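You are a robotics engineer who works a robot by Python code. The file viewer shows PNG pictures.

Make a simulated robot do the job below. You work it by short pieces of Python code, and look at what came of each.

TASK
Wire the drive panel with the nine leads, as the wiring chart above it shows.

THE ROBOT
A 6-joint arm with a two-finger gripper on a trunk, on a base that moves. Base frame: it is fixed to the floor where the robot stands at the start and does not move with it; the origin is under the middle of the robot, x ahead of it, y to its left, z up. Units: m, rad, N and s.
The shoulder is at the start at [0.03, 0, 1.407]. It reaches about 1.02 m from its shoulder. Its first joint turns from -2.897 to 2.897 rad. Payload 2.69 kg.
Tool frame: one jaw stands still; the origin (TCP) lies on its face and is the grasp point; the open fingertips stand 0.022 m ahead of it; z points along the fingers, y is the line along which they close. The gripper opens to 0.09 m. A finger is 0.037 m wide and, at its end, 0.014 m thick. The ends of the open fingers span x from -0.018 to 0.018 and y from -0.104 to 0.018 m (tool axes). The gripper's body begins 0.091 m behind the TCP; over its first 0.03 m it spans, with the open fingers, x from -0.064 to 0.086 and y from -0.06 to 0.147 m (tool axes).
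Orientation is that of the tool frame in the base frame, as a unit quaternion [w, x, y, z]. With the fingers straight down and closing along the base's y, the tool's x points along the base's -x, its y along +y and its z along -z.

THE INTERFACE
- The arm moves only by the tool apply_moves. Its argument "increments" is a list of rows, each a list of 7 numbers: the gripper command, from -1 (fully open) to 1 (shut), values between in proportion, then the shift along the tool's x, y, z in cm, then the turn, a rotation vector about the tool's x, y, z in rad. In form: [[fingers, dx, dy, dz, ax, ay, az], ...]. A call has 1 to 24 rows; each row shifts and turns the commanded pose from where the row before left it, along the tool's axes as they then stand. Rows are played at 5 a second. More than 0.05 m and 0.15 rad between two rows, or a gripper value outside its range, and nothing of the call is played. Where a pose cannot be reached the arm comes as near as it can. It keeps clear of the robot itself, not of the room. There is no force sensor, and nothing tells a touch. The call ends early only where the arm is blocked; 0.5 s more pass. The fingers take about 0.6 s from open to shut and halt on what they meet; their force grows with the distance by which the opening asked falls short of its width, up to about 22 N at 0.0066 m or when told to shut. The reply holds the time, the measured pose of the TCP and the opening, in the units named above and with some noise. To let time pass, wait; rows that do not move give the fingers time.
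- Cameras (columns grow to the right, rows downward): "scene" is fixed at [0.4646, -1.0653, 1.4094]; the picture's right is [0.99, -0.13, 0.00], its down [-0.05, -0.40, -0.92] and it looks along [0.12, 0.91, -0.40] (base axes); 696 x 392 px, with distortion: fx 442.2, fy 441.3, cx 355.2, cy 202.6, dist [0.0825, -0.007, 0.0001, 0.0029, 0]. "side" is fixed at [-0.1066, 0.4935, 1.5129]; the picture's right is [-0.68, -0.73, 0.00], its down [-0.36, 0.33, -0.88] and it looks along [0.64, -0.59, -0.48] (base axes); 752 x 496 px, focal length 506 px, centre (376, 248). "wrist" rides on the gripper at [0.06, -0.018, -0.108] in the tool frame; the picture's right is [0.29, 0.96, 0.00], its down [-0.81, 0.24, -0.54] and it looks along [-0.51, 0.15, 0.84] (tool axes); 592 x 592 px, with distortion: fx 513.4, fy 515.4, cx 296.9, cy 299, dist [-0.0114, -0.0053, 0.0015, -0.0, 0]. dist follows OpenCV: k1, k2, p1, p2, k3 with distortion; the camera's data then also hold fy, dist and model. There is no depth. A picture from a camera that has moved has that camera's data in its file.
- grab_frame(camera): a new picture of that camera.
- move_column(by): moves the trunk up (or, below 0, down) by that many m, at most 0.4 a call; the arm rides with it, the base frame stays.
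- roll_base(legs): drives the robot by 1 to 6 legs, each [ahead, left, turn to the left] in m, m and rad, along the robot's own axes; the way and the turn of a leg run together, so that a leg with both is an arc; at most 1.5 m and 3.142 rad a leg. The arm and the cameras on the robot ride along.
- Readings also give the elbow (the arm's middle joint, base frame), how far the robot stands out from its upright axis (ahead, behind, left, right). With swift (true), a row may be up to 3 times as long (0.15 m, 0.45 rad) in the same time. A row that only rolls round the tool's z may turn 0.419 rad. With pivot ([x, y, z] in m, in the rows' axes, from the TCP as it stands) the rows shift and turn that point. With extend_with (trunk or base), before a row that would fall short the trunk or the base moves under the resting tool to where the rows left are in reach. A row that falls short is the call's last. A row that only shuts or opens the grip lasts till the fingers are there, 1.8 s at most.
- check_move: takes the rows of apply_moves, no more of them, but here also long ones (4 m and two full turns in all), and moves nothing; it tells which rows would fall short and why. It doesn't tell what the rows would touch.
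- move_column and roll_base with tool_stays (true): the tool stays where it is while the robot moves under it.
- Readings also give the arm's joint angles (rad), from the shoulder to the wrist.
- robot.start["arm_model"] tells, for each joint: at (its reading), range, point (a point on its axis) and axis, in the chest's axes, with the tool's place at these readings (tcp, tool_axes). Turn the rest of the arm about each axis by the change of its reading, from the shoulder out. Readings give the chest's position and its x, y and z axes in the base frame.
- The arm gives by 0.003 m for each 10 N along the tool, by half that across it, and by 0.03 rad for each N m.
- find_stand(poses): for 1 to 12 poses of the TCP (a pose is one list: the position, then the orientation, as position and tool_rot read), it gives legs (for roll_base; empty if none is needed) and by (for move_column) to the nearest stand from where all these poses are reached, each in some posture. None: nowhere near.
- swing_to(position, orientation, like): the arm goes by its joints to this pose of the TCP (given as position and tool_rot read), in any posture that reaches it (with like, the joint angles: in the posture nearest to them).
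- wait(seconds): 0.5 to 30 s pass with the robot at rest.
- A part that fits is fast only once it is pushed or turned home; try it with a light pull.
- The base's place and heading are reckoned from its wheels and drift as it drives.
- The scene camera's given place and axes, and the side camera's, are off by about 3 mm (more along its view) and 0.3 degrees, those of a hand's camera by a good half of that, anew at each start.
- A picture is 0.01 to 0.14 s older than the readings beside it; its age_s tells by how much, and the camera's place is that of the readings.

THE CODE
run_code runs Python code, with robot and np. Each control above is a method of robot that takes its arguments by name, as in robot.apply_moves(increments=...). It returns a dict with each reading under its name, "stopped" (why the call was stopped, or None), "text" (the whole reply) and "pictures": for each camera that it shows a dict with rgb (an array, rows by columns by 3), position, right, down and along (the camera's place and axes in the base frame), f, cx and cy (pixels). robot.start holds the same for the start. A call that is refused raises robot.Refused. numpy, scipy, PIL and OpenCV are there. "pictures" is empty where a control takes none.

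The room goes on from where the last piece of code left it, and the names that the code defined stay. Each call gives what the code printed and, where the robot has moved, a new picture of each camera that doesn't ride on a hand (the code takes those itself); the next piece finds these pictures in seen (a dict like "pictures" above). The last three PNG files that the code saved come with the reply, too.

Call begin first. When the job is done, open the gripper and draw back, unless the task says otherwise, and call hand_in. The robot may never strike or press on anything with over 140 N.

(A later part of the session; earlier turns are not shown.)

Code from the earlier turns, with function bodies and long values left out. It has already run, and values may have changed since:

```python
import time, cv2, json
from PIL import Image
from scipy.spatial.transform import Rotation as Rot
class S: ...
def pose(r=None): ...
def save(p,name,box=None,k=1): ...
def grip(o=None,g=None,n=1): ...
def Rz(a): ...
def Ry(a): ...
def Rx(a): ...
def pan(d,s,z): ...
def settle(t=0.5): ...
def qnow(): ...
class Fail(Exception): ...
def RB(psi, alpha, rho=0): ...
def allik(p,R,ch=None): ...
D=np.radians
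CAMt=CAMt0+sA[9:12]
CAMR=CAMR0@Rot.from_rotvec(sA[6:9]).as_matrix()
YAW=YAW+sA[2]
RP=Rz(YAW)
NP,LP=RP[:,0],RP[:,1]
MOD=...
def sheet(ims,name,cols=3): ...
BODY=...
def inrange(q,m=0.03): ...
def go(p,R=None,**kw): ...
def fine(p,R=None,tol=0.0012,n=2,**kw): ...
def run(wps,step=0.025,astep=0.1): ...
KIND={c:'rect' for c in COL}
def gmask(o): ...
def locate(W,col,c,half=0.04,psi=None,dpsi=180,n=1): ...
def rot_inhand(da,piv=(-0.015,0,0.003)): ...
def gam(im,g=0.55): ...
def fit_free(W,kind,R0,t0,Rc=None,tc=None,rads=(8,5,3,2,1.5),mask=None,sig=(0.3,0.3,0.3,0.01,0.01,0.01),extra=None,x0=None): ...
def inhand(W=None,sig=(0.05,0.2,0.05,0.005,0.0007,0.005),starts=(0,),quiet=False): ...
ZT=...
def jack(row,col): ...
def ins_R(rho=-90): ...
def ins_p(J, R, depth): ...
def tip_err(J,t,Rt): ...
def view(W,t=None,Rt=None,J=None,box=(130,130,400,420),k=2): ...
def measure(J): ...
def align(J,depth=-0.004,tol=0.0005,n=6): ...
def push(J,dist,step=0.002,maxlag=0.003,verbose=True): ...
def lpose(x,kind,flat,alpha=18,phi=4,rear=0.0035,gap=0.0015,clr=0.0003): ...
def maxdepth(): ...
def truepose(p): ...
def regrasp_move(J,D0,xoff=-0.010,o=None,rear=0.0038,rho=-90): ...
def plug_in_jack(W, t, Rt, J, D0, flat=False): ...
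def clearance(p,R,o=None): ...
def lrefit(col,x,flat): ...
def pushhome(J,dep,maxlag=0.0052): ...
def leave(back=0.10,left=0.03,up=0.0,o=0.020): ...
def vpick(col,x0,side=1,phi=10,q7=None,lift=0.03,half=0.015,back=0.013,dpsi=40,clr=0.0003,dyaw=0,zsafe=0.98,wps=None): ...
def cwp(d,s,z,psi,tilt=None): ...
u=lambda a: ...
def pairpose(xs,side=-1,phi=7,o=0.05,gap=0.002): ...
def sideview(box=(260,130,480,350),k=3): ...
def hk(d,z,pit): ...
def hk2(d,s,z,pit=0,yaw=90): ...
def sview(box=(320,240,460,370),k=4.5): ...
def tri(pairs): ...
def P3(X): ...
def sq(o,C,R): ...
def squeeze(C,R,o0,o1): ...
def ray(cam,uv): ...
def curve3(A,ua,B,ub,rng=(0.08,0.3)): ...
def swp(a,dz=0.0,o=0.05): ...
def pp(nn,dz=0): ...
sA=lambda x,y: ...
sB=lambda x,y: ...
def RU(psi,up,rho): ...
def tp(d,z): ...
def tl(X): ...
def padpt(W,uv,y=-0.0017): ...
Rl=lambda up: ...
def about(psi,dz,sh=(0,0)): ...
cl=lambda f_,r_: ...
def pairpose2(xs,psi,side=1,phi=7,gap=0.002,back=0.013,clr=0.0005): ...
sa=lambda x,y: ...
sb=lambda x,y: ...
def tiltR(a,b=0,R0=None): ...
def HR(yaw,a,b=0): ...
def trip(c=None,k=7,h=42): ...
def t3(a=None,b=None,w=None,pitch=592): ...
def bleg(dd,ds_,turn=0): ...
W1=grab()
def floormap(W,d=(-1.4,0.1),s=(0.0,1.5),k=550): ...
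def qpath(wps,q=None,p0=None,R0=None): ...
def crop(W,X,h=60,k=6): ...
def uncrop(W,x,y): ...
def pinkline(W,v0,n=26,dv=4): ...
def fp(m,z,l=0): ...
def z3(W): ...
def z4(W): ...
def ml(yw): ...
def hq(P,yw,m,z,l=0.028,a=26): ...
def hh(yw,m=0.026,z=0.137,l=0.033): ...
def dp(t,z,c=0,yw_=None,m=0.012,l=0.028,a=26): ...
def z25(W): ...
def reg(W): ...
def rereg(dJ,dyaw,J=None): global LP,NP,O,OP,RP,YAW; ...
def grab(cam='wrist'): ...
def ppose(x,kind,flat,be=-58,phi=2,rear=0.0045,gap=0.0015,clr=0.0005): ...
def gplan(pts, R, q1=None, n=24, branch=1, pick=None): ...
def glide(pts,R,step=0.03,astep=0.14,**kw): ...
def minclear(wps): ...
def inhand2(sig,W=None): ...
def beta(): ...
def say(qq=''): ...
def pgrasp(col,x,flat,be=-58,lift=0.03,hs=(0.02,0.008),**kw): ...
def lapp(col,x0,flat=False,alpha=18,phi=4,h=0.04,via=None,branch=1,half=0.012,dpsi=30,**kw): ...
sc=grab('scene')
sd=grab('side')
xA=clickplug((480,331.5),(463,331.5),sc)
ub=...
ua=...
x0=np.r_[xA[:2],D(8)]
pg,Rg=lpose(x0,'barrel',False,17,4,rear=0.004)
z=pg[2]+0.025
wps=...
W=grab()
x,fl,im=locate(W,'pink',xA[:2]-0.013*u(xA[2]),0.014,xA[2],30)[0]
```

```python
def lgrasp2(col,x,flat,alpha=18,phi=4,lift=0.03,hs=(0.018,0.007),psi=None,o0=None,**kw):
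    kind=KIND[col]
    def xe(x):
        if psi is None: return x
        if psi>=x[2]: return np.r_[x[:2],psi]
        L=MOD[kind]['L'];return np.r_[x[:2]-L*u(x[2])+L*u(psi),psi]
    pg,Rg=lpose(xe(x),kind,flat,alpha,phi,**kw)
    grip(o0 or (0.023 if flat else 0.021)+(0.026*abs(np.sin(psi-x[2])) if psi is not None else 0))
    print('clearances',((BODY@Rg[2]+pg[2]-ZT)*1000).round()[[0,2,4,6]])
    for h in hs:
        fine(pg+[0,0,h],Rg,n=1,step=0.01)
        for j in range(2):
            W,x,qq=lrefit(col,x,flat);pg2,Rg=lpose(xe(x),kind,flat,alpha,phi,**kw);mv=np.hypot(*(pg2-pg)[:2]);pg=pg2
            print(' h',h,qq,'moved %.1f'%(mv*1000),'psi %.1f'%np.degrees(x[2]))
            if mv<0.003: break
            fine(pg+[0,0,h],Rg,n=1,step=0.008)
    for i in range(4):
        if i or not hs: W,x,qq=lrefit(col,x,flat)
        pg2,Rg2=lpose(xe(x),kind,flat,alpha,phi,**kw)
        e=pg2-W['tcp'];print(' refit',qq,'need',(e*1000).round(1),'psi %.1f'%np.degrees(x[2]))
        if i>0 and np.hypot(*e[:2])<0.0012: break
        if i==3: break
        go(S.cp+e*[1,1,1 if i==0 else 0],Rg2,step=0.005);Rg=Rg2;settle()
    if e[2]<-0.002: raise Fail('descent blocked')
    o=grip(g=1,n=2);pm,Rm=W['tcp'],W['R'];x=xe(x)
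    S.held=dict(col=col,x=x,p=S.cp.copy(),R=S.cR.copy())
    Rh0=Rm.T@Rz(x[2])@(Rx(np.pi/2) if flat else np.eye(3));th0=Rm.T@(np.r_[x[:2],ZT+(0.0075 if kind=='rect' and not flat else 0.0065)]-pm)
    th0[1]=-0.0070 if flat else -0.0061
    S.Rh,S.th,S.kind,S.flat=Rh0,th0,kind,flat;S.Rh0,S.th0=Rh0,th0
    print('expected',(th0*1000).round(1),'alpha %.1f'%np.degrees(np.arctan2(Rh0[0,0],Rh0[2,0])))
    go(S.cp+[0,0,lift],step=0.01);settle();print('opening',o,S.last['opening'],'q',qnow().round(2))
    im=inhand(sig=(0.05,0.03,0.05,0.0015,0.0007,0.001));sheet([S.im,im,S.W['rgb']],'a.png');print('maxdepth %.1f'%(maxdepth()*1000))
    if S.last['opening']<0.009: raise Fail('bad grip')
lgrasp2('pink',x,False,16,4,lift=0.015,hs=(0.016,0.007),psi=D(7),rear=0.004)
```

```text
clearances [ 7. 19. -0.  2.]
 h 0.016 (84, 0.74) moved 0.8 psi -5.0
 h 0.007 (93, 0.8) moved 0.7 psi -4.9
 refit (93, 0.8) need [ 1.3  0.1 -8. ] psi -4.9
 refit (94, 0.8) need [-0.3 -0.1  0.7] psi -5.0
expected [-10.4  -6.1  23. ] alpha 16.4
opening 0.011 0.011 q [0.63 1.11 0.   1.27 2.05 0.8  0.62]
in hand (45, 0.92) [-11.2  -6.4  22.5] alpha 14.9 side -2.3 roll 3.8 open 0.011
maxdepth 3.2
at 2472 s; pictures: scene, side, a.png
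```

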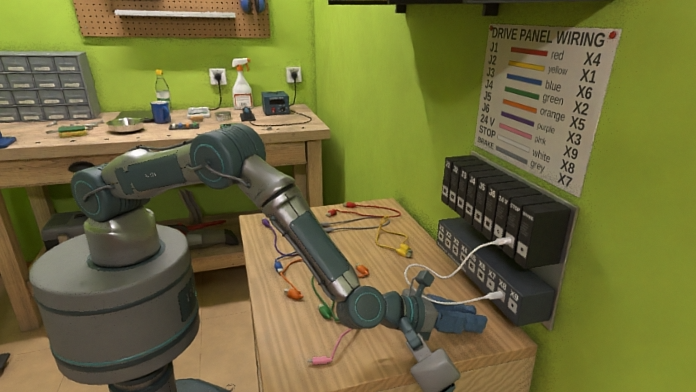

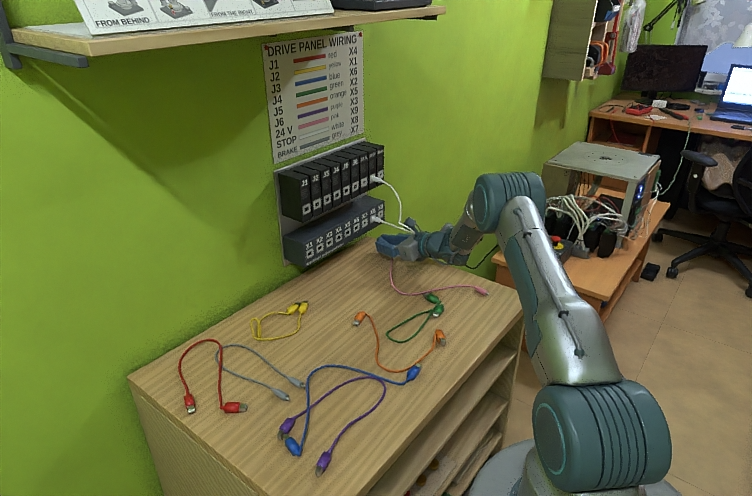

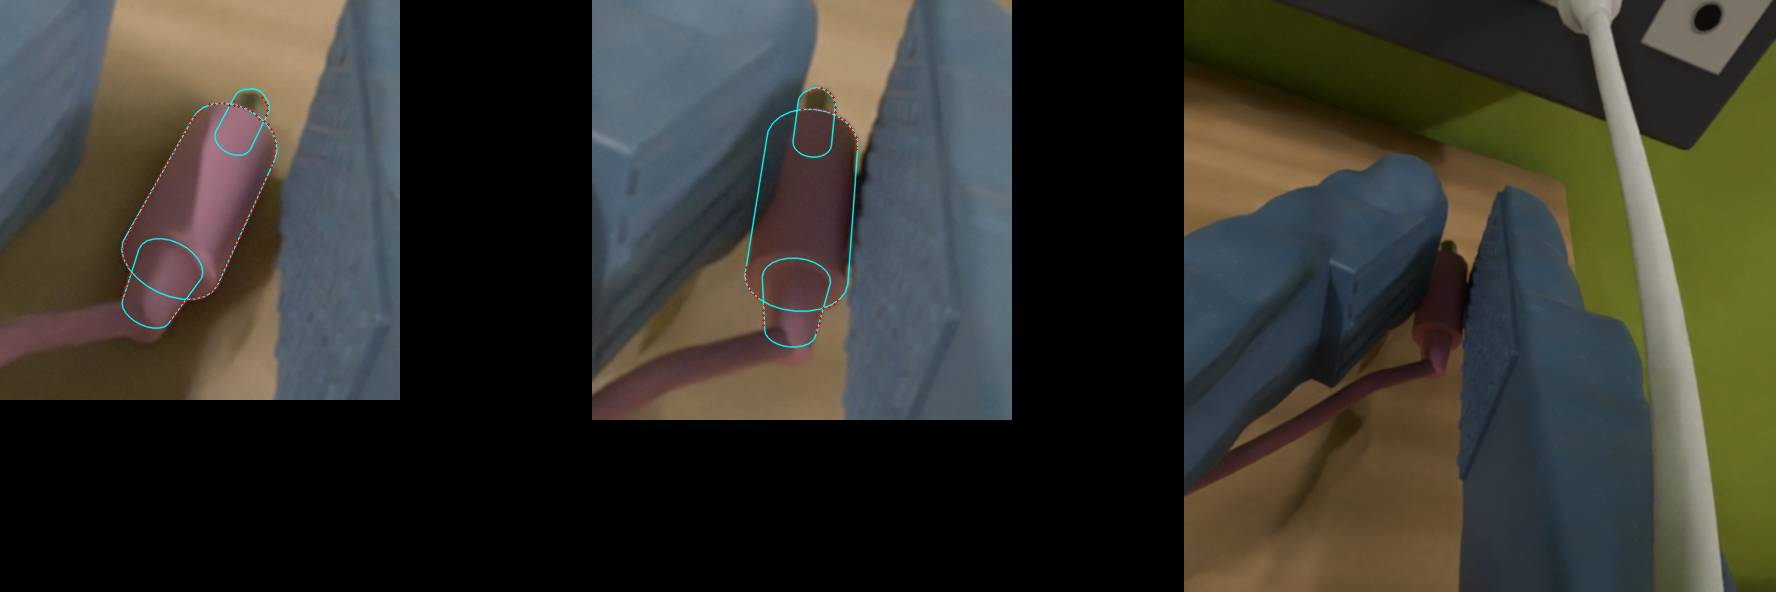

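```python
J=jack(0,9);WP=jack(0,8)
def plugclear(p,R,Jn,o=0.013):
    # distance of the densely sampled fingers from a neighbouring plug's axis segment
    ang=np.arcsin((0.046-o-0.009)/0.0915);u_=np.array([0,np.sin(ang),np.cos(ang)]);v_=np.array([0,np.cos(ang),-np.sin(ang)]);h=np.array([0,-0.046,-0.085])
    xs=np.linspace(-0.0185,0.0185,7)
    P=[[x,y,z] for x in xs for y,z in[(0,0.022),(0.01,0.02),(0.018,0.008),(0.018,-0.005),(0.018,-0.02),(0,0.01),(0,0),(0,-0.01),(0,-0.02)]]
    P+=[h+u_*a+v_*b+[x,0,0] for a in(0.095,0.085,0.075,0.065) for b in(0.007,0,-0.007,-0.015) for x in xs]
    Y=(np.array(P)@R.T+p-Jn)@RP
    return (np.hypot(np.hypot(Y[:,1],Y[:,2]),np.maximum(-Y[:,0]-0.028,0))).min()-0.0065
for rho in (0,20,30,40,50,60,75,90):
    R=ins_R(rho);p=ins_p(J,R,0.002);R2=RB(YAW,0,D(rho));p2=J-NP*0.0215-R2@[-0.008,-0.0061,0.003]
    print(rho,'%.1f'%(plugclear(p,R,WP)*1000),'table %.1f'%(clearance(p-NP*0.02,R)[0]*1000),clearance(p-NP*0.02,R)[1],'| level %.1f'%(plugclear(p2,R2,WP,0.0175)*1000),'%.1f'%(clearance(p2-NP*0.03,R2)[0]*1000),[q.round(2) for q in allik(p,R) if inrange(q,0.03)],[q.round(2) for q in allik(p2,R2) if inrange(q,0.03)])
```

```text
0 -2.5 table 21.2 lower | level -4.6 32.5 [array([ 0.66,  1.15,  0.  ,  0.98, -1.37, -0.78, -2.1 ]), array([0.66, 1.15, 0.  , 0.98, 1.77, 0.78, 1.04])] [array([ 0.67,  1.28,  0.  ,  0.9 , -1.1 , -1.  , -2.33]), array([0.67, 1.28, 0.  , 0.9 , 2.04, 1.  , 0.82])]
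20 2.8 table 21.2 lower | level -4.6 32.5 [array([ 0.68,  1.22,  0.  ,  0.82, -1.51, -0.87, -1.62]), array([0.68, 1.22, 0.  , 0.82, 1.64, 0.87, 1.52])] [array([ 0.67,  1.29,  0.  ,  0.89, -1.1 , -1.  , -1.97]), array([0.67, 1.29, 0.  , 0.89, 2.04, 1.  , 1.17])]
30 7.6 table 21.2 lower | level 1.4 32.5 [array([ 0.69,  1.27,  0.  ,  0.74, -1.55, -0.92, -1.4 ]), array([0.69, 1.27, 0.  , 0.74, 1.59, 0.92, 1.74])] [array([ 0.67,  1.29,  0.  ,  0.88, -1.1 , -1.  , -1.79]), array([0.67, 1.29, 0.  , 0.88, 2.04, 1.  , 1.35])]
40 12.7 table 21.5 lower | level 6.2 22.3 [array([ 0.7 ,  1.33,  0.  ,  0.64, -1.58, -0.98, -1.18]), array([0.7 , 1.33, 0.  , 0.64, 1.57, 0.98, 1.96])] [array([ 0.67,  1.3 ,  0.  ,  0.88, -1.1 , -1.  , -1.62]), array([0.67, 1.3 , 0.  , 0.88, 2.04, 1.  , 1.52])]
50 17.6 table 22.1 lower | level 10.6 2.0 [array([ 0.71,  1.39,  0.  ,  0.53, -1.59, -1.03, -0.97]), array([0.71, 1.39, 0.  , 0.53, 1.55, 1.03, 2.17])] [array([ 0.67,  1.3 ,  0.  ,  0.87, -1.1 , -1.  , -1.44]), array([0.67, 1.3 , 0.  , 0.87, 2.04, 1.  , 1.7 ])]
60 21.5 table 18.6 table | level 14.2 -18.9 [array([ 0.72,  1.48,  0.  ,  0.38, -1.6 , -1.07, -0.74]), array([0.72, 1.48, 0.  , 0.38, 1.54, 1.07, 2.4 ])] [array([ 0.67,  1.3 ,  0.  ,  0.87, -1.1 , -1.  , -1.27]), array([0.67, 1.3 , 0.  , 0.87, 2.04, 1.  , 1.87])]
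75 25.4 table -1.8 table | level 18.0 -36.7 [] [array([ 0.67,  1.31,  0.  ,  0.87, -1.1 , -1.  , -1.01]), array([0.67, 1.31, 0.  , 0.87, 2.04, 1.  , 2.13])]
90 23.2 table -31.5 table | level 19.7 -56.5 [] [array([ 0.67,  1.31,  0.  ,  0.88, -1.1 , -1.  , -0.76]), array([0.67, 1.31, 0.  , 0.88, 2.05, 1.  , 2.38])]
at 2472 s; pictures: none, as the robot has not moved
```

```python
R=ins_R(45);p0=P3(S.cp)
wps=[(pan(-0.06,0.33,0.845),S.cR),(pan(-0.07,0.335,0.89),S.cR),(ins_p(J,R,-0.04)-LP*0.03,R),(ins_p(J,R,-0.02),R)]
qpath(wps);print(minclear(wps))
run(wps,step=0.01,astep=0.08);im=inhand(sig=(0.05,0.03,0.05,0.0015,0.0007,0.001));e=measure(J)
sheet([im,S.W['rgb'],view(S.W,S.t,S.Rt,J)],'a.png')
```

```text
True [-0.06   0.33   0.845] [0.71 1.26 0.   0.92 1.78 0.8  0.91] elbow [-0.5   0.06  1.09] wrist [-0.29  0.31  0.91]
True [-0.07   0.335  0.89 ] [0.73 1.17 0.   0.97 1.74 0.81 0.96] elbow [-0.51  0.06  1.13] wrist [-0.3   0.32  0.96]
True [-0.069  0.334  0.902] [0.77 1.35 0.   0.61 1.54 1.06 2.05] elbow [-0.51  0.08  1.06] wrist [-0.3   0.37  0.95]
True [-0.049  0.304  0.902] [0.73 1.29 0.   0.74 1.6  1.02 1.97] elbow [-0.5   0.06  1.08] wrist [-0.28  0.34  0.95]
(np.float64(0.023), 'table')
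in hand (31, 0.69) [-11.   -6.3  22.6] alpha 15.7 side -1.2 roll 3.9 open 0.0104
tip (in,left,up) mm [-21.97   0.69   1.8 ] axis yaw -1.7 pitch -0.5 n 11 read [-20.9   0.1   2.3]
at 2480 s; pictures: scene, side, a.png
```

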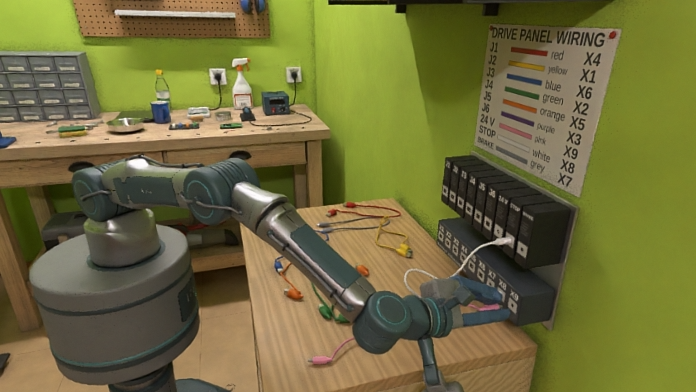

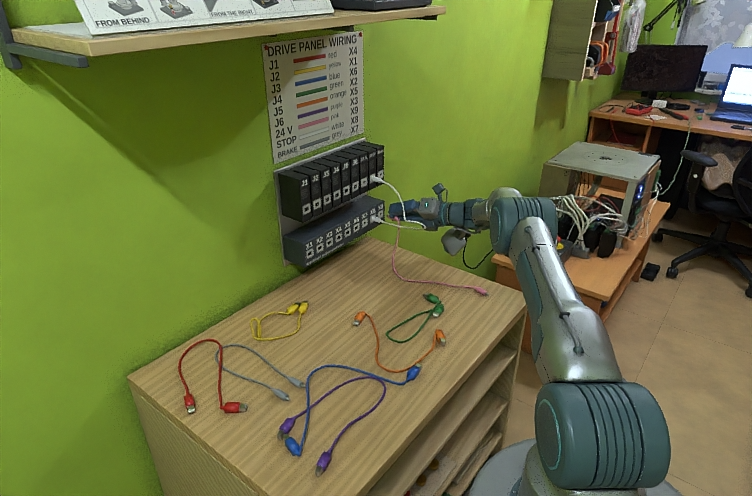

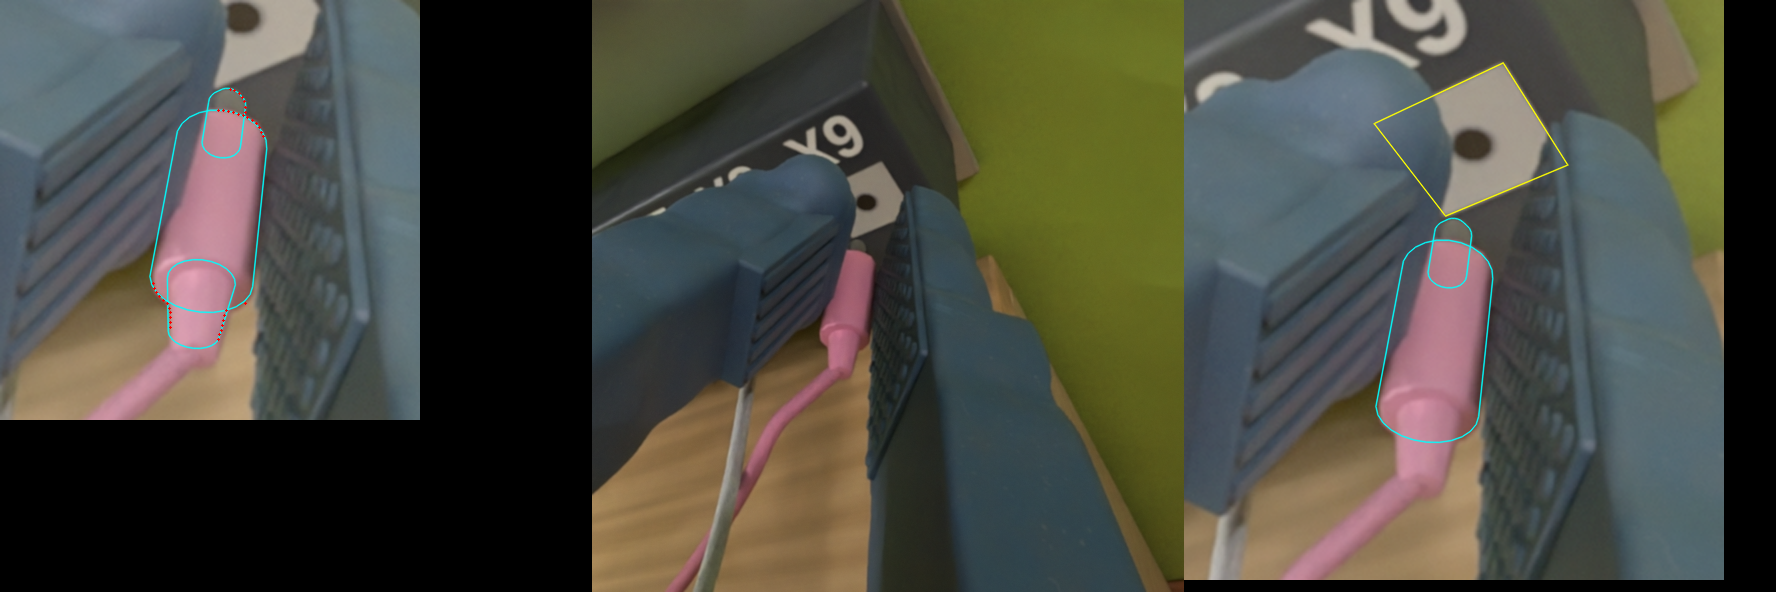

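```python
go(S.cp+NP*0.012-RP@(e*[0,1,1]),step=0.005);e=measure(J);v1=view(S.W,S.t,S.Rt,J,box=(200,140,340,320),k=4)
align(J,-0.003,n=3);v2=view(S.W,S.t,S.Rt,J,box=(200,140,340,320),k=4)
sheet([v1,v2,cv2.resize(gam(S.W['rgb'],0.7)[140:320,200:340],None,fx=4,fy=4,interpolation=cv2.INTER_CUBIC)],'a.png')
```

```text
tip (in,left,up) mm [-10.06   0.43   0.  ] axis yaw -1.7 pitch -0.5 n 8 read [-9.7 -0.6  0.7]
tip (in,left,up) mm [-9.99  0.43  0.03] axis yaw -1.7 pitch -0.5 n 8 read [-9.7 -0.6  0.8]
tip (in,left,up) mm [-2.92  0.25  0.08] axis yaw -1.7 pitch -0.5 n 5 read [-3.6  0.2 -0.4]
at 2483 s; pictures: scene, side, a.png
```

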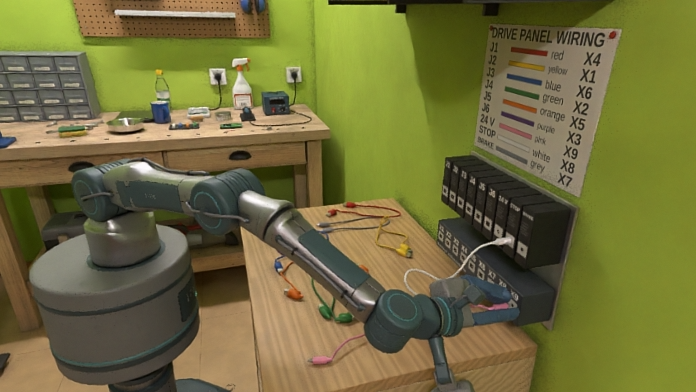

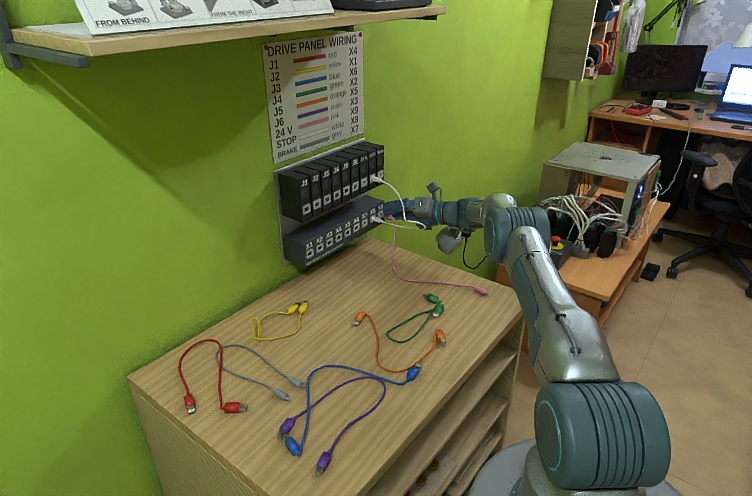

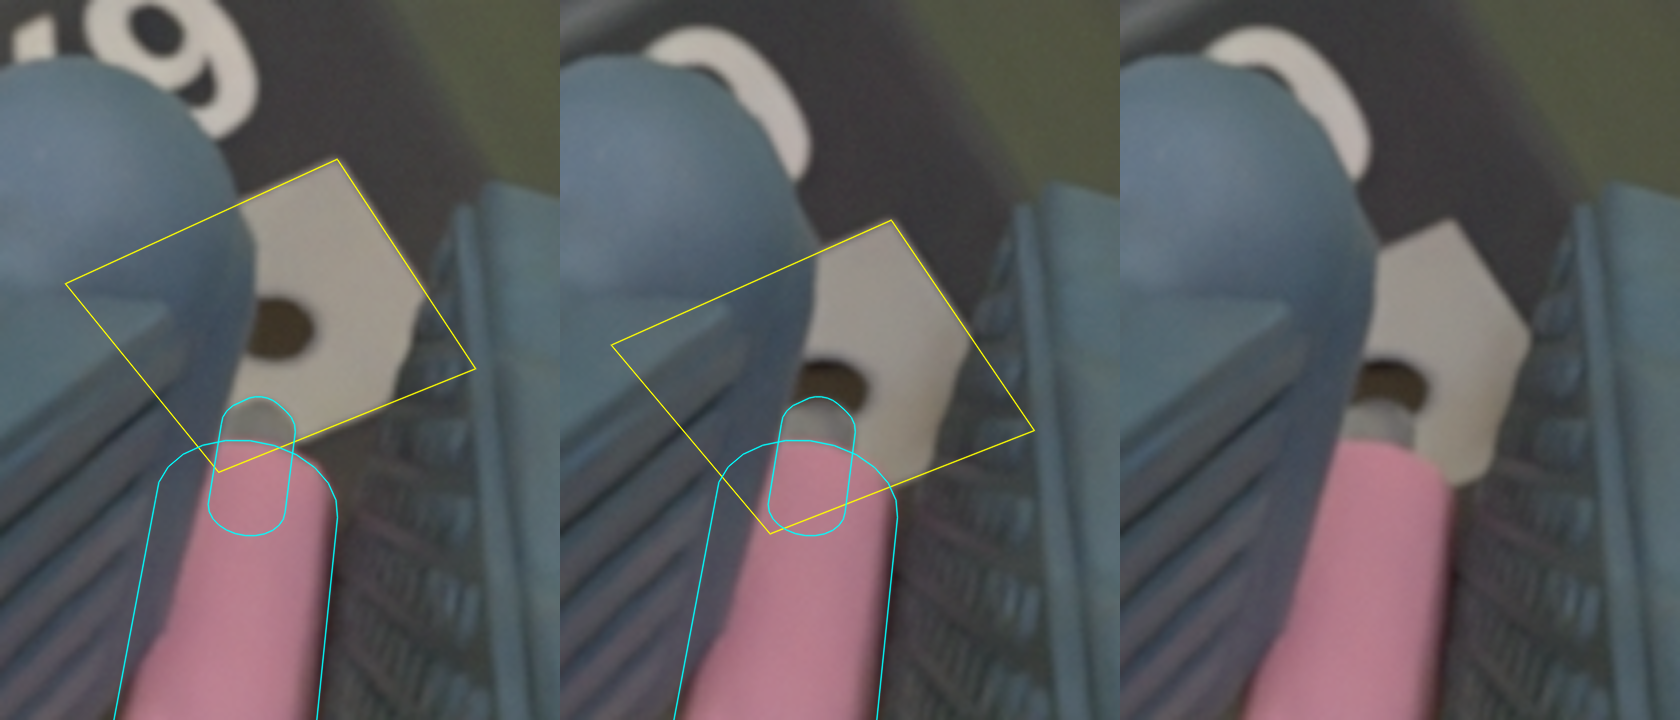

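```python
def zoom(W,box=(200,140,340,400),k=3): return cv2.resize(gam(W['rgb'],0.7)[box[1]:box[3],box[0]:box[2]],None,fx=k,fy=k,interpolation=cv2.INTER_CUBIC)
def pinch(): 
    a=S.Rh[:,0];return S.th-a*(S.th[2]-0.003)/a[2]
def pivstep(da,adv=None):
    pv=pinch();m0=maxdepth();P=S.cp+S.cR@pv;rot_inhand(-da,pv);R=S.cR@Ry(D(da));adv=maxdepth()-m0 if adv is None else adv
    go(P+NP*adv-R@pv,R,step=0.001,astep=0.02);settle()
def lagnow(J): return (tip_err(J,S.cp,S.cR)[0]-tip_err(J,*pose())[0])*1000
print('maxdepth',maxdepth(),'lag0',lagnow(J))
push(J,0.003+maxdepth()+0.0008,maxlag=0.0025);e=measure(J);ims=[zoom(S.W)];print(lagnow(J))
for i in range(2):
    pivstep(2.5);e=measure(J);ims.append(zoom(S.W));print('lag',lagnow(J),'maxdepth',maxdepth(),S.last['opening'])
ims.append(view(S.W,S.t,S.Rt,J,box=(200,140,340,400),k=3))
sheet(ims,'a.png',cols=4)
```

```text
maxdepth 0.00278466410066836 lag0 1.7096809841295892
2:(-0.9 -1.0 1.0) lag -0.4 | 3:(1.5 -0.6 0.6) lag -1.1 | 5:(1.6 -0.8 1.3) lag 0.5 | 7:(1.5 -0.7 1.3) lag 2.2 open 0.0104
tip (in,left,up) mm [ 0.31 -0.53  0.21] axis yaw -1.6 pitch -0.7 n 5 read [ 0.8 -0.7  0.8]
3.8814535942419472
tip (in,left,up) mm [ 3.32 -0.59 -0.55] axis yaw -1.5 pitch -0.6 n 4 read [ 2.7 -0.7  0.1]
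lag 3.218891153512832 maxdepth 0.004055815585750451 0.0104
tip (in,left,up) mm [ 3.15 -0.46 -1.44] axis yaw -1.6 pitch -0.8 n 5 read [ 3.9 -0.8 -0.1]
lag 3.3840566888717243 maxdepth 0.005377330755638439 0.0104
at 2492 s; pictures: scene, side, a.png
```

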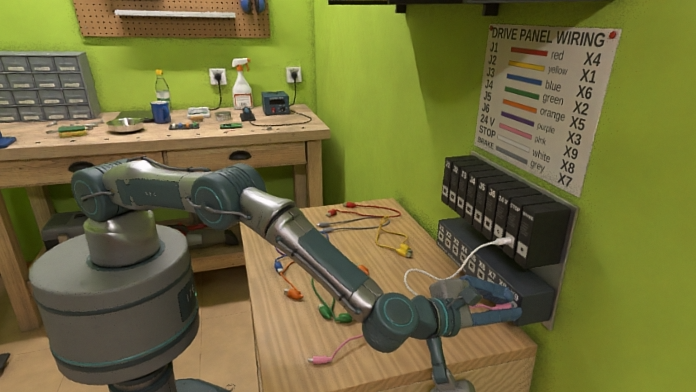

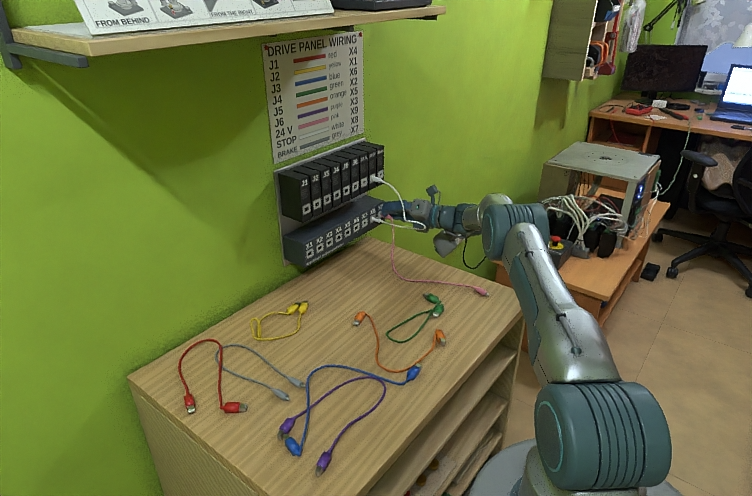

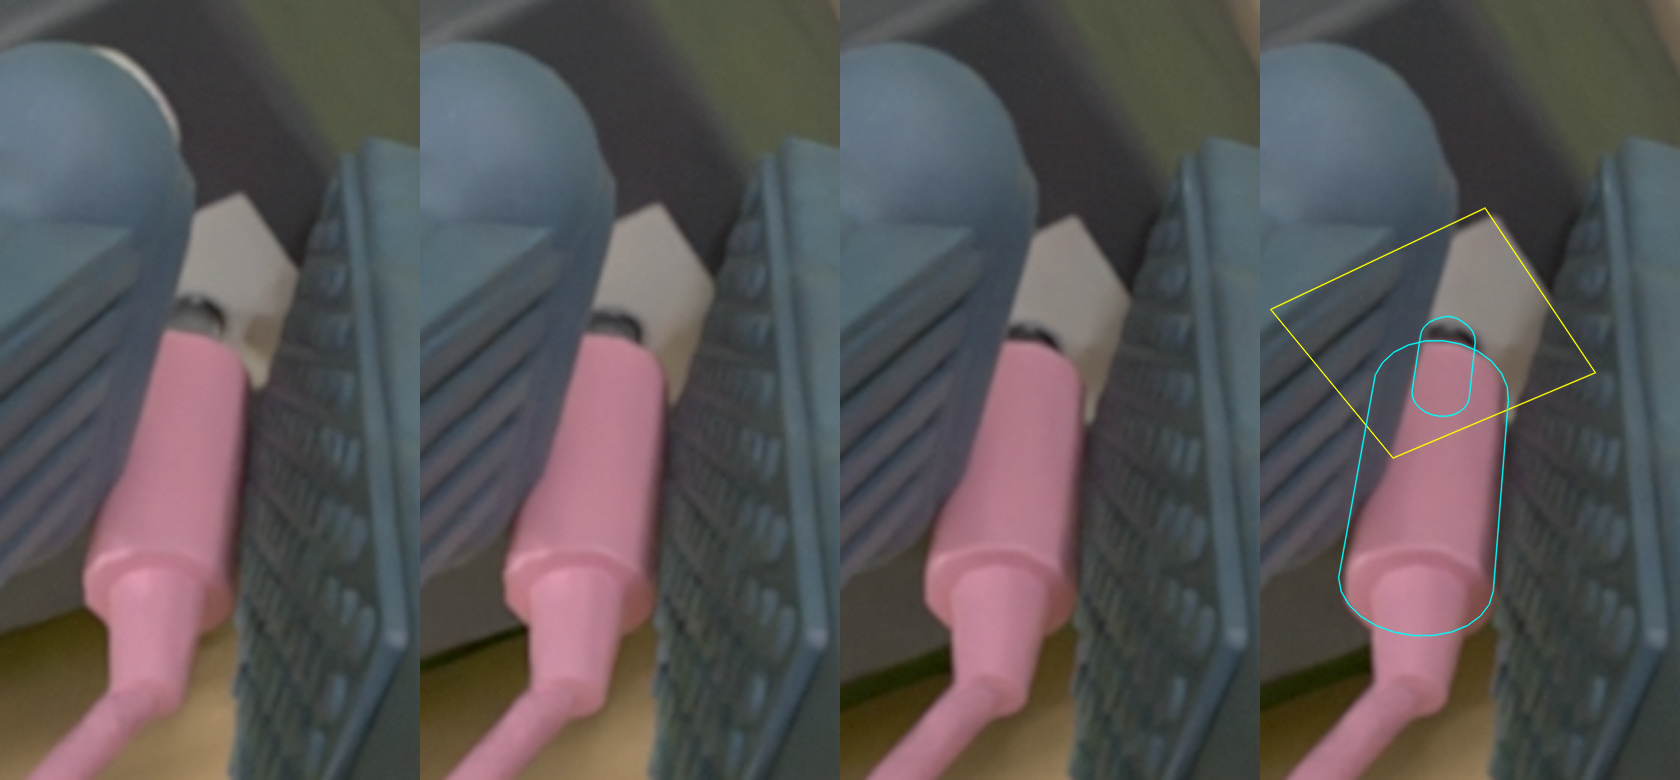

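```python
ims=[]
for i in range(4):
    pivstep(2.6);e=measure(J);ims.append(zoom(S.W));print('lag %.1f'%lagnow(J),'maxdepth %.1f'%(maxdepth()*1000),S.last['opening'],'beta %.1f'%beta())
    if lagnow(J)>6.5: break
im=inhand2((0.05,0.05,0.03,0.002,0.0007,0.002));print(tip_err(J,*pose())*1000)
sheet(ims,'a.png',cols=4);Image.fromarray(im).save('b.png')
```

```text
tip (in,left,up) mm [ 4.24 -0.67 -0.05] axis yaw -1.2 pitch -0.8 n 5 read [ 4.5 -0.8 -0.1]
lag 4.2 maxdepth 6.8 0.0099 beta 8.1
tip (in,left,up) mm [ 5.31 -0.75 -0.43] axis yaw -1.4 pitch -0.7 n 4 read [ 4.9 -1.   0.1]
lag 5.2 maxdepth 8.3 0.0099 beta 5.5
tip (in,left,up) mm [ 9.47 -2.51  0.78] axis yaw -1.9 pitch -0.6 n 0 read [ 8.8 -2.   0.2]
lag 2.8 maxdepth 9.8 0.0002 beta 2.9
tip (in,left,up) mm [10.13 -1.55  0.37] axis yaw -1.4 pitch -0.6 n 0 read [ 9.9 -1.8  0.5]
lag 3.4 maxdepth 11.4 0.0002 beta 0.3
in hand (3, 0.6) front [-16.1  -6.2  23.4] beta -0.1 side -2.1 roll 3.8 open 0.0002 maxdepth 11.6
[ 9.8906 -1.968   0.6736]
at 2500 s; pictures: scene, side, a.png, b.png
```

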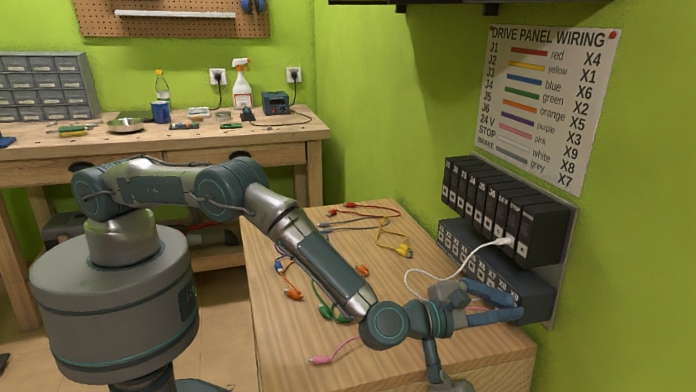

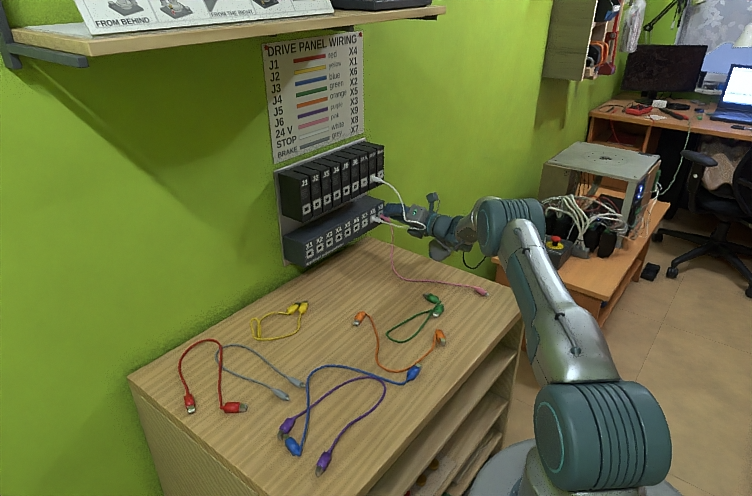

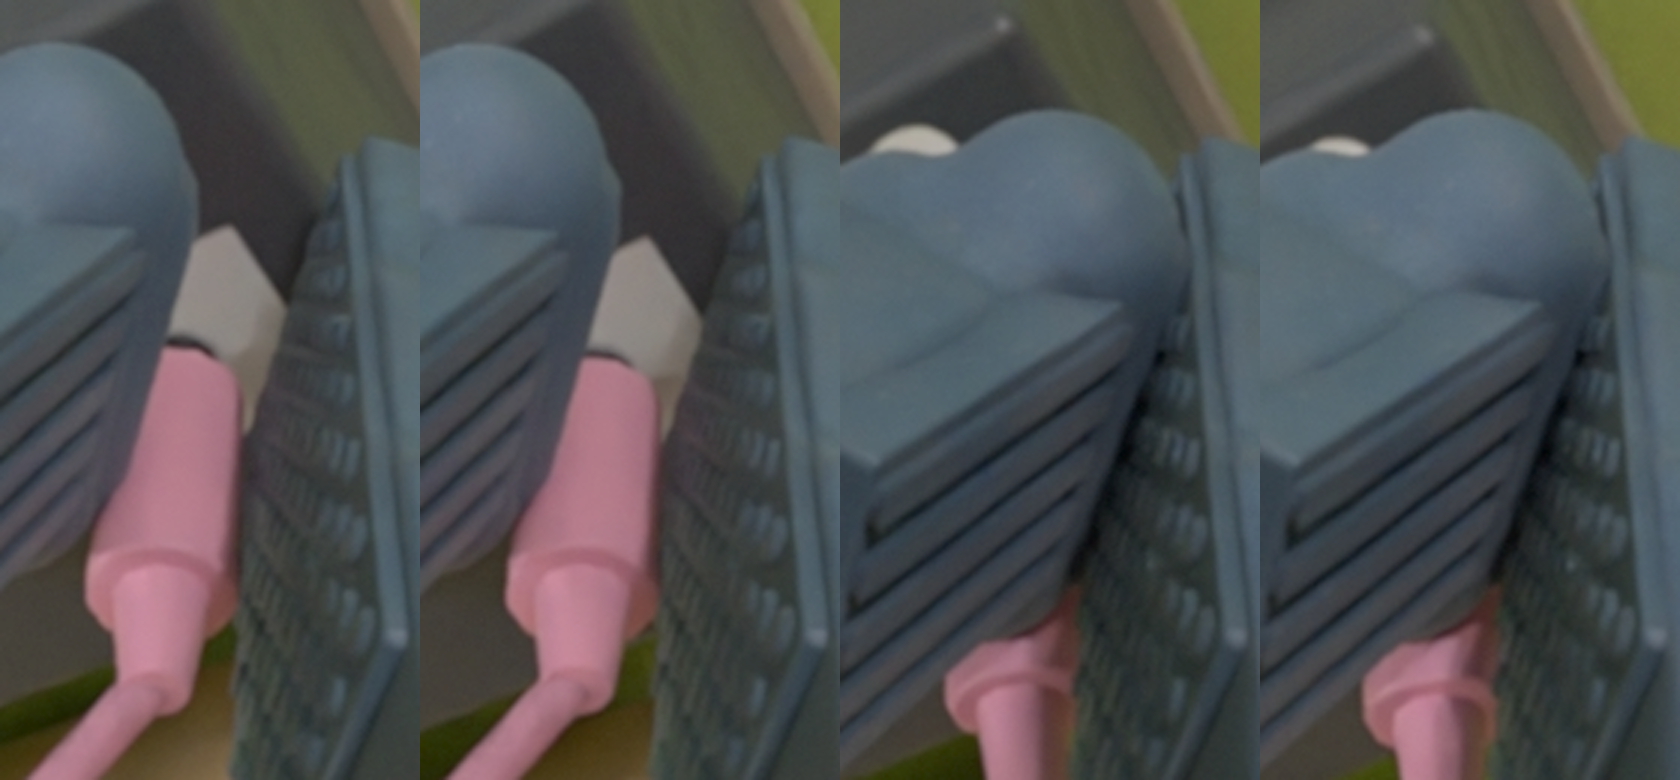

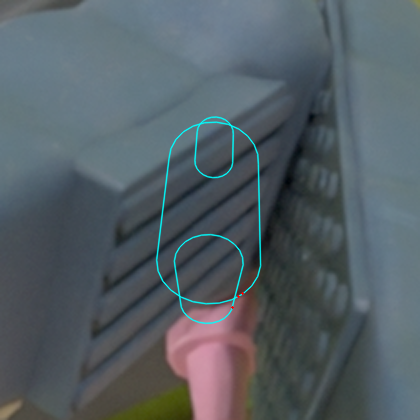

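```python
grip(0.018,n=3);go(S.cp-NP*0.002+S.cR[:,1]*0.002,step=0.002);settle();W=grab();t,Rt,info=truepose(W);S.W,S.t,S.Rt=W,t,Rt
print(info['n'],'tool in jack frame',((t-J)@RP*1000).round(1))
dep,R_,t_,im=plug_in_jack(W,t,Rt,J,0.005);print('in tool',(Rt.T@(t_-t)*1000).round(1))
sheet([im,gam(W['rgb'],0.7),sview((470,280,530,330),10)],'a.png')
```

```text
14 tool in jack frame [-23.9 -16.9   5.7]
plug in jack (50, 0.48) depth 3.3 yaw -3.3 pitch 2.7
in tool [-17.1  -8.6  16.6]
at 2502 s; pictures: scene, side, a.png
```

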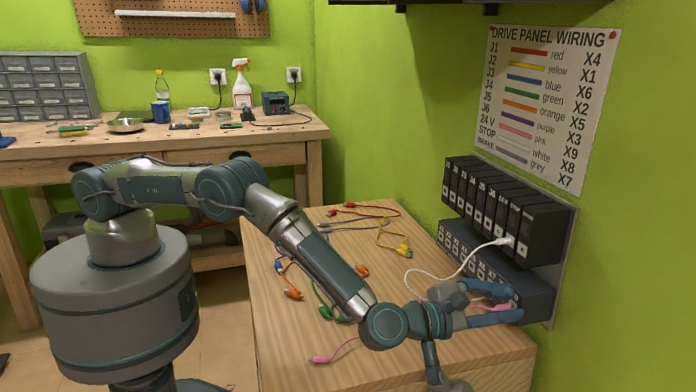

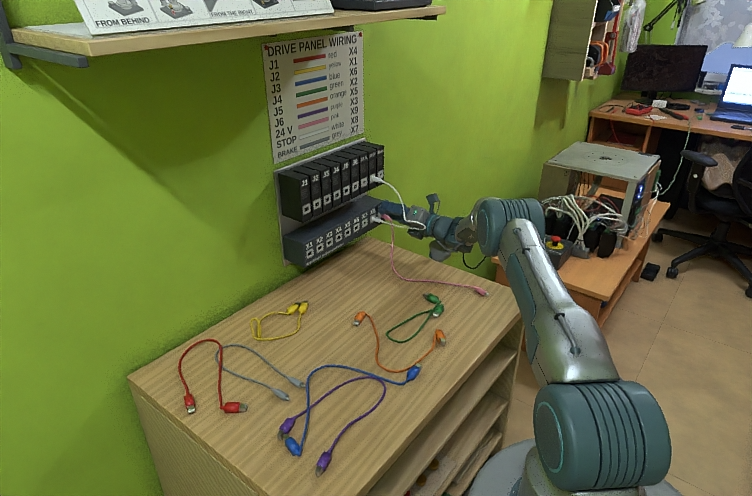

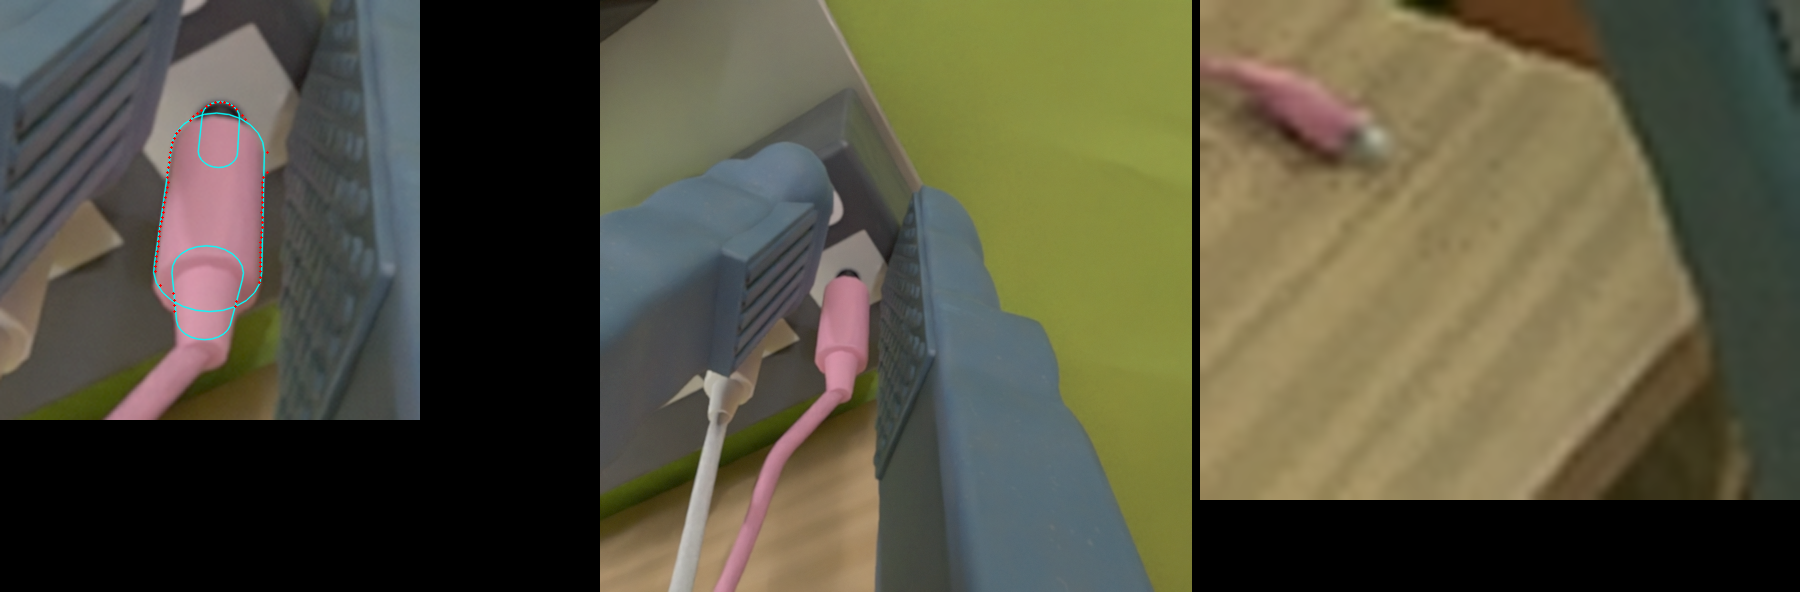

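```python
regrasp_move(J,0.003,xoff=-0.007,rho=45,o=0.018)
dep,R_,t_,im=plug_in_jack(S.W,S.t,S.Rt,J,0.003);print('in tool',(S.Rt.T@(t_-S.t)*1000).round(1))
sheet([im,gam(S.W['rgb'],0.7)],'a.png')
```

```text
tip (in,left,up) mm [ 1.84  0.03 -0.53] axis yaw -0.5 pitch -0.4 n 13 read [ 1.1 -1.3 -0.3]
plug in jack (30, 0.47) depth 1.9 yaw -0.1 pitch -1.4
in tool [-6.5 -7.  24. ]
at 2504 s; pictures: scene, side, a.png
```

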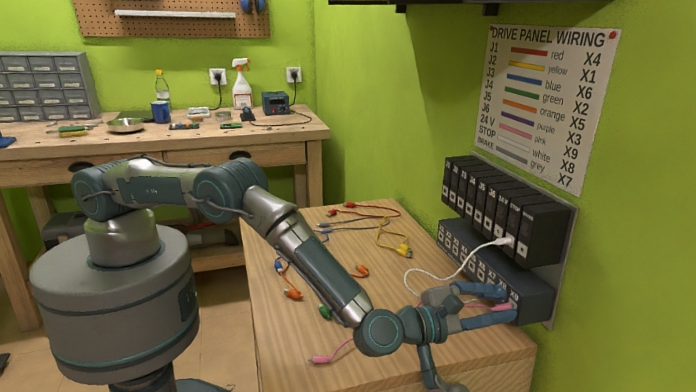

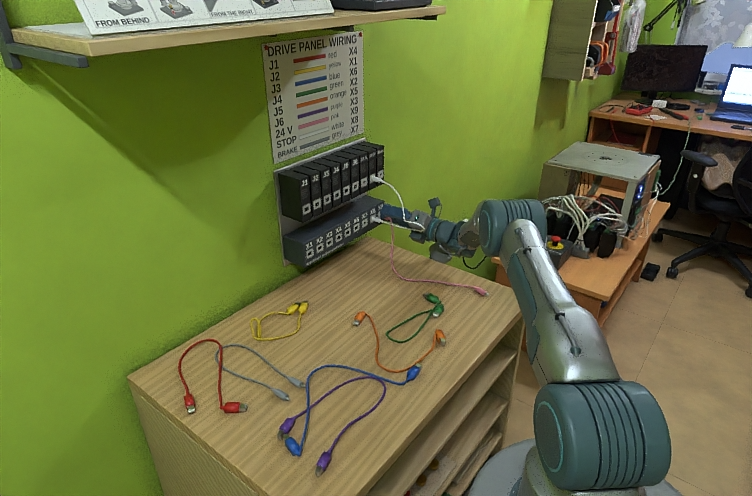

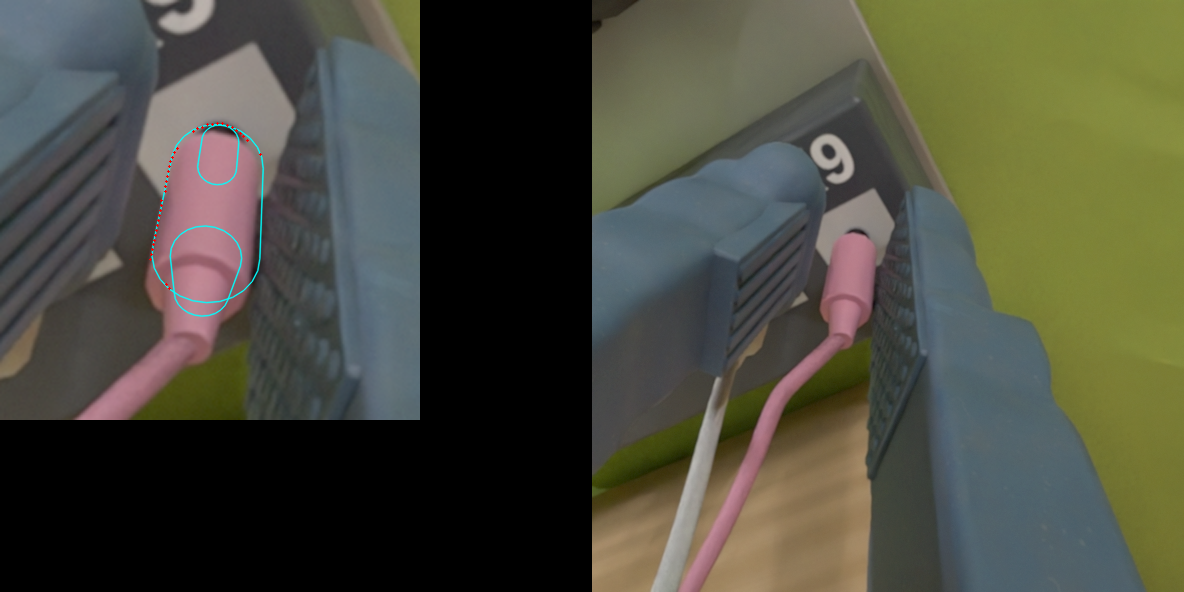

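```python
def plug_in_jack(W,t,Rt,J,D0,flat=False,starts=((0,0),(4,0),(-4,0),(0,-2),(4,-2),(0,2),(4,2),(8,0))):
    M=MOD[S.kind];res=[]
    def ex(R,t_):
        a=R[:,0];m=t_+a*((J-t_)@NP)/(a@NP);return ((m-J)@RP)[1:]/0.0004
    for da,dd in starts:
        R0=Rot.from_rotvec(Rt[:,1]*D(da)).as_matrix()@RP@Rx(np.pi/2);t0=J+R0[:,0]*(D0+dd/1000-M['nl'])
        res.append(fit_free(W,S.kind,R0,t0,Rt@CAMR,t+Rt@CAMt,sig=(0.02 if S.kind=='rect' else 1e-3,0.06,0.06,0.003,0.003,0.003),mask=gmask(W['opening']),extra=ex,rads=(5,3,2,1.5)))
        if res[-1][2][1]>0.8: break
    R_,t_,qq,im=max(res,key=lambda r:r[2][0]*r[2][1])
    a=R_[:,0]@RP;dep=(t_-J)@NP+M['nl'];at=Rt.T@R_[:,0];print('plug in jack',qq,'depth %.1f'%(dep*1000),'yaw %.1f pitch %.1f'%tuple(np.degrees(a[1:])),'in tool',(Rt.T@(t_-t)*1000).round(1),'beta %.1f side %.1f'%tuple(np.degrees(at[:2])))
    S.pj=(R_,t_)
    return dep,R_,t_,im
dep,R_,t_,im=plug_in_jack(S.W,S.t,S.Rt,J,0.003);Image.fromarray(im).resize((840,840)).save('a.png')
```

```text
plug in jack (68, 0.82) depth 3.2 yaw -6.3 pitch 5.3 in tool [-7.9 -7.  25.4] beta 8.1 side 0.0
at 2504 s; pictures: a.png
```

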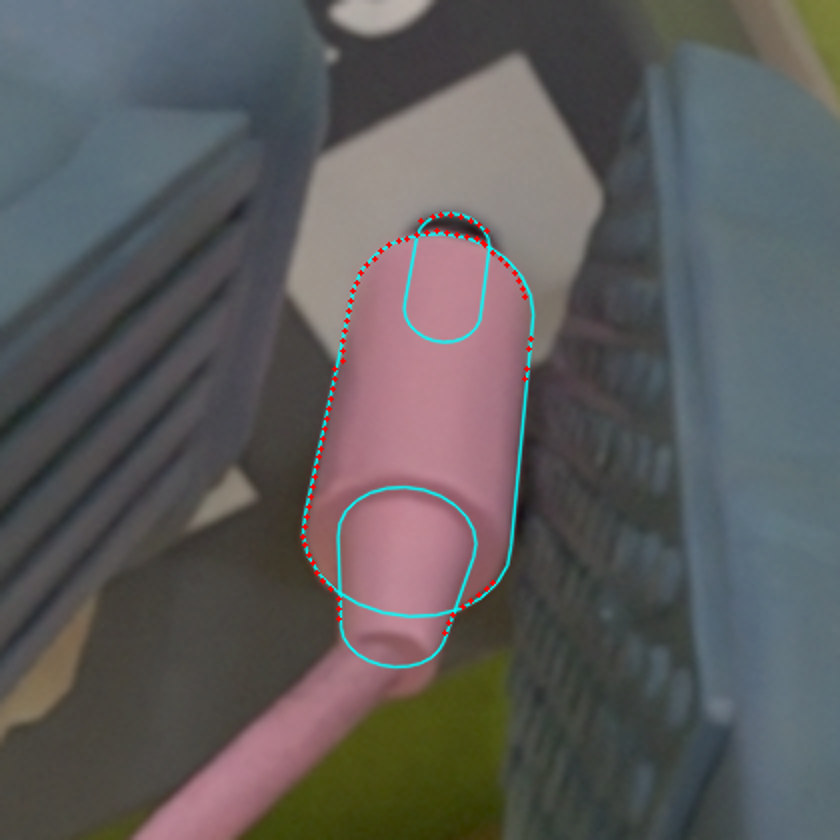

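```python
def takeover(J,rear=0.004):
    # close on the plug found by plug_in_jack, and bring its rear onto the jack's axis
    R_,t_=S.pj;th=S.Rt.T@(t_-S.t);a=S.Rt.T@R_[:,0];L=MOD[S.kind]['L']
    dz=(th-a*(L-rear))[2]-0.003
    if abs(dz)>0.0006: go(S.cp+S.cR[:,2]*dz,step=0.002);settle();th[2]-=dz
    o=grip(g=1,n=2);b=np.arctan2(a[0],a[2]);T=0.015 if (S.kind=='rect' and abs(S.Rh[1,2])>0.7) else 0.013
    S.Rh=Ry(b-D(beta()))@S.Rh;S.th=np.r_[th[0],S.th[1],th[2]]
    pv=pinch();lat=(J-(t_-R_[:,0]*(L-rear)))@S.Rt[:,0]
    print('opening',o,'pinch x %.1f'%(pv[0]*1000),'shift %.1f'%(lat*1000))
    if o<0.0085: raise Fail('not on the body')
    if abs(lat)>0.0008:
        go(S.cp+S.cR[:,0]*lat+NP*0.0005,step=0.001);settle()
    rot_inhand(np.degrees(np.arctan2(NP@S.Rt[:,0],NP@S.Rt[:,2]))-beta(),pv)
def pushon(J,maxlag=0.006,extra=0.002,step=0.002,n=12):
    e=measure(J);c0=S.cp.copy();d0=e[0];log=[]
    for i in range(1,n):
        go(c0+NP*step*i,step=0.002);settle();W=grab();t,Rt,info=truepose(W);e=tip_err(J,t,Rt);S.W,S.t,S.Rt=W,t,Rt;lag=d0+step*i-e[0]
        log.append('%.1f(%.1f %.1f) lag %.1f'%(*(e*1000),lag*1000))
        if lag>maxlag or e[0]>MOD[S.kind]['nl']+extra or S.last['opening']<0.008: break
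    print(' | '.join(log),'open',S.last['opening'],'maxdepth %.1f'%(maxdepth()*1000));S.lag=lag
    return e
takeover(J);W1=grab();e=pushon(J,0.0055)
sheet([zoom(W1),zoom(S.W),view(S.W,S.t,S.Rt,J,box=(200,140,340,400),k=3)],'a.png')
```

```text
opening 0.0119 pinch x -10.8 shift 4.2
tip (in,left,up) mm [ 2.1   0.52 -1.24] axis yaw 0.2 pitch -0.6 n 5 read [ 2.6 -0.3 -0.9]
would hit lower -4.6
Traceback (most recent call last):
  File "code305", line 22, in <module>
    takeover(J);W1=grab();e=pushon(J,0.0055)
                            ~~~~~~^^^^^^^^^^
  File "code305", line 17, in pushon
    go(c0+NP*step*i,step=0.002);settle();W=grab();t,Rt,info=truepose(W);e=tip_err(J,t,Rt);S.W,S.t,S.Rt=W,t,Rt;lag=d0+step*i-e[0]
    ~~^^^^^^^^^^^^^^^^^^^^^^^^^
  File "code27", line 28, in go
    if not ok: raise Fail('path not ok %s'%q)
               ^^^^^^^^^^^^^^^^^^^^^^^^^^^^^^
Fail: path not ok [0.6664 1.3281 0.     0.812  2.0203 0.9743 1.6466]
at 2514 s; pictures: scene, side
```

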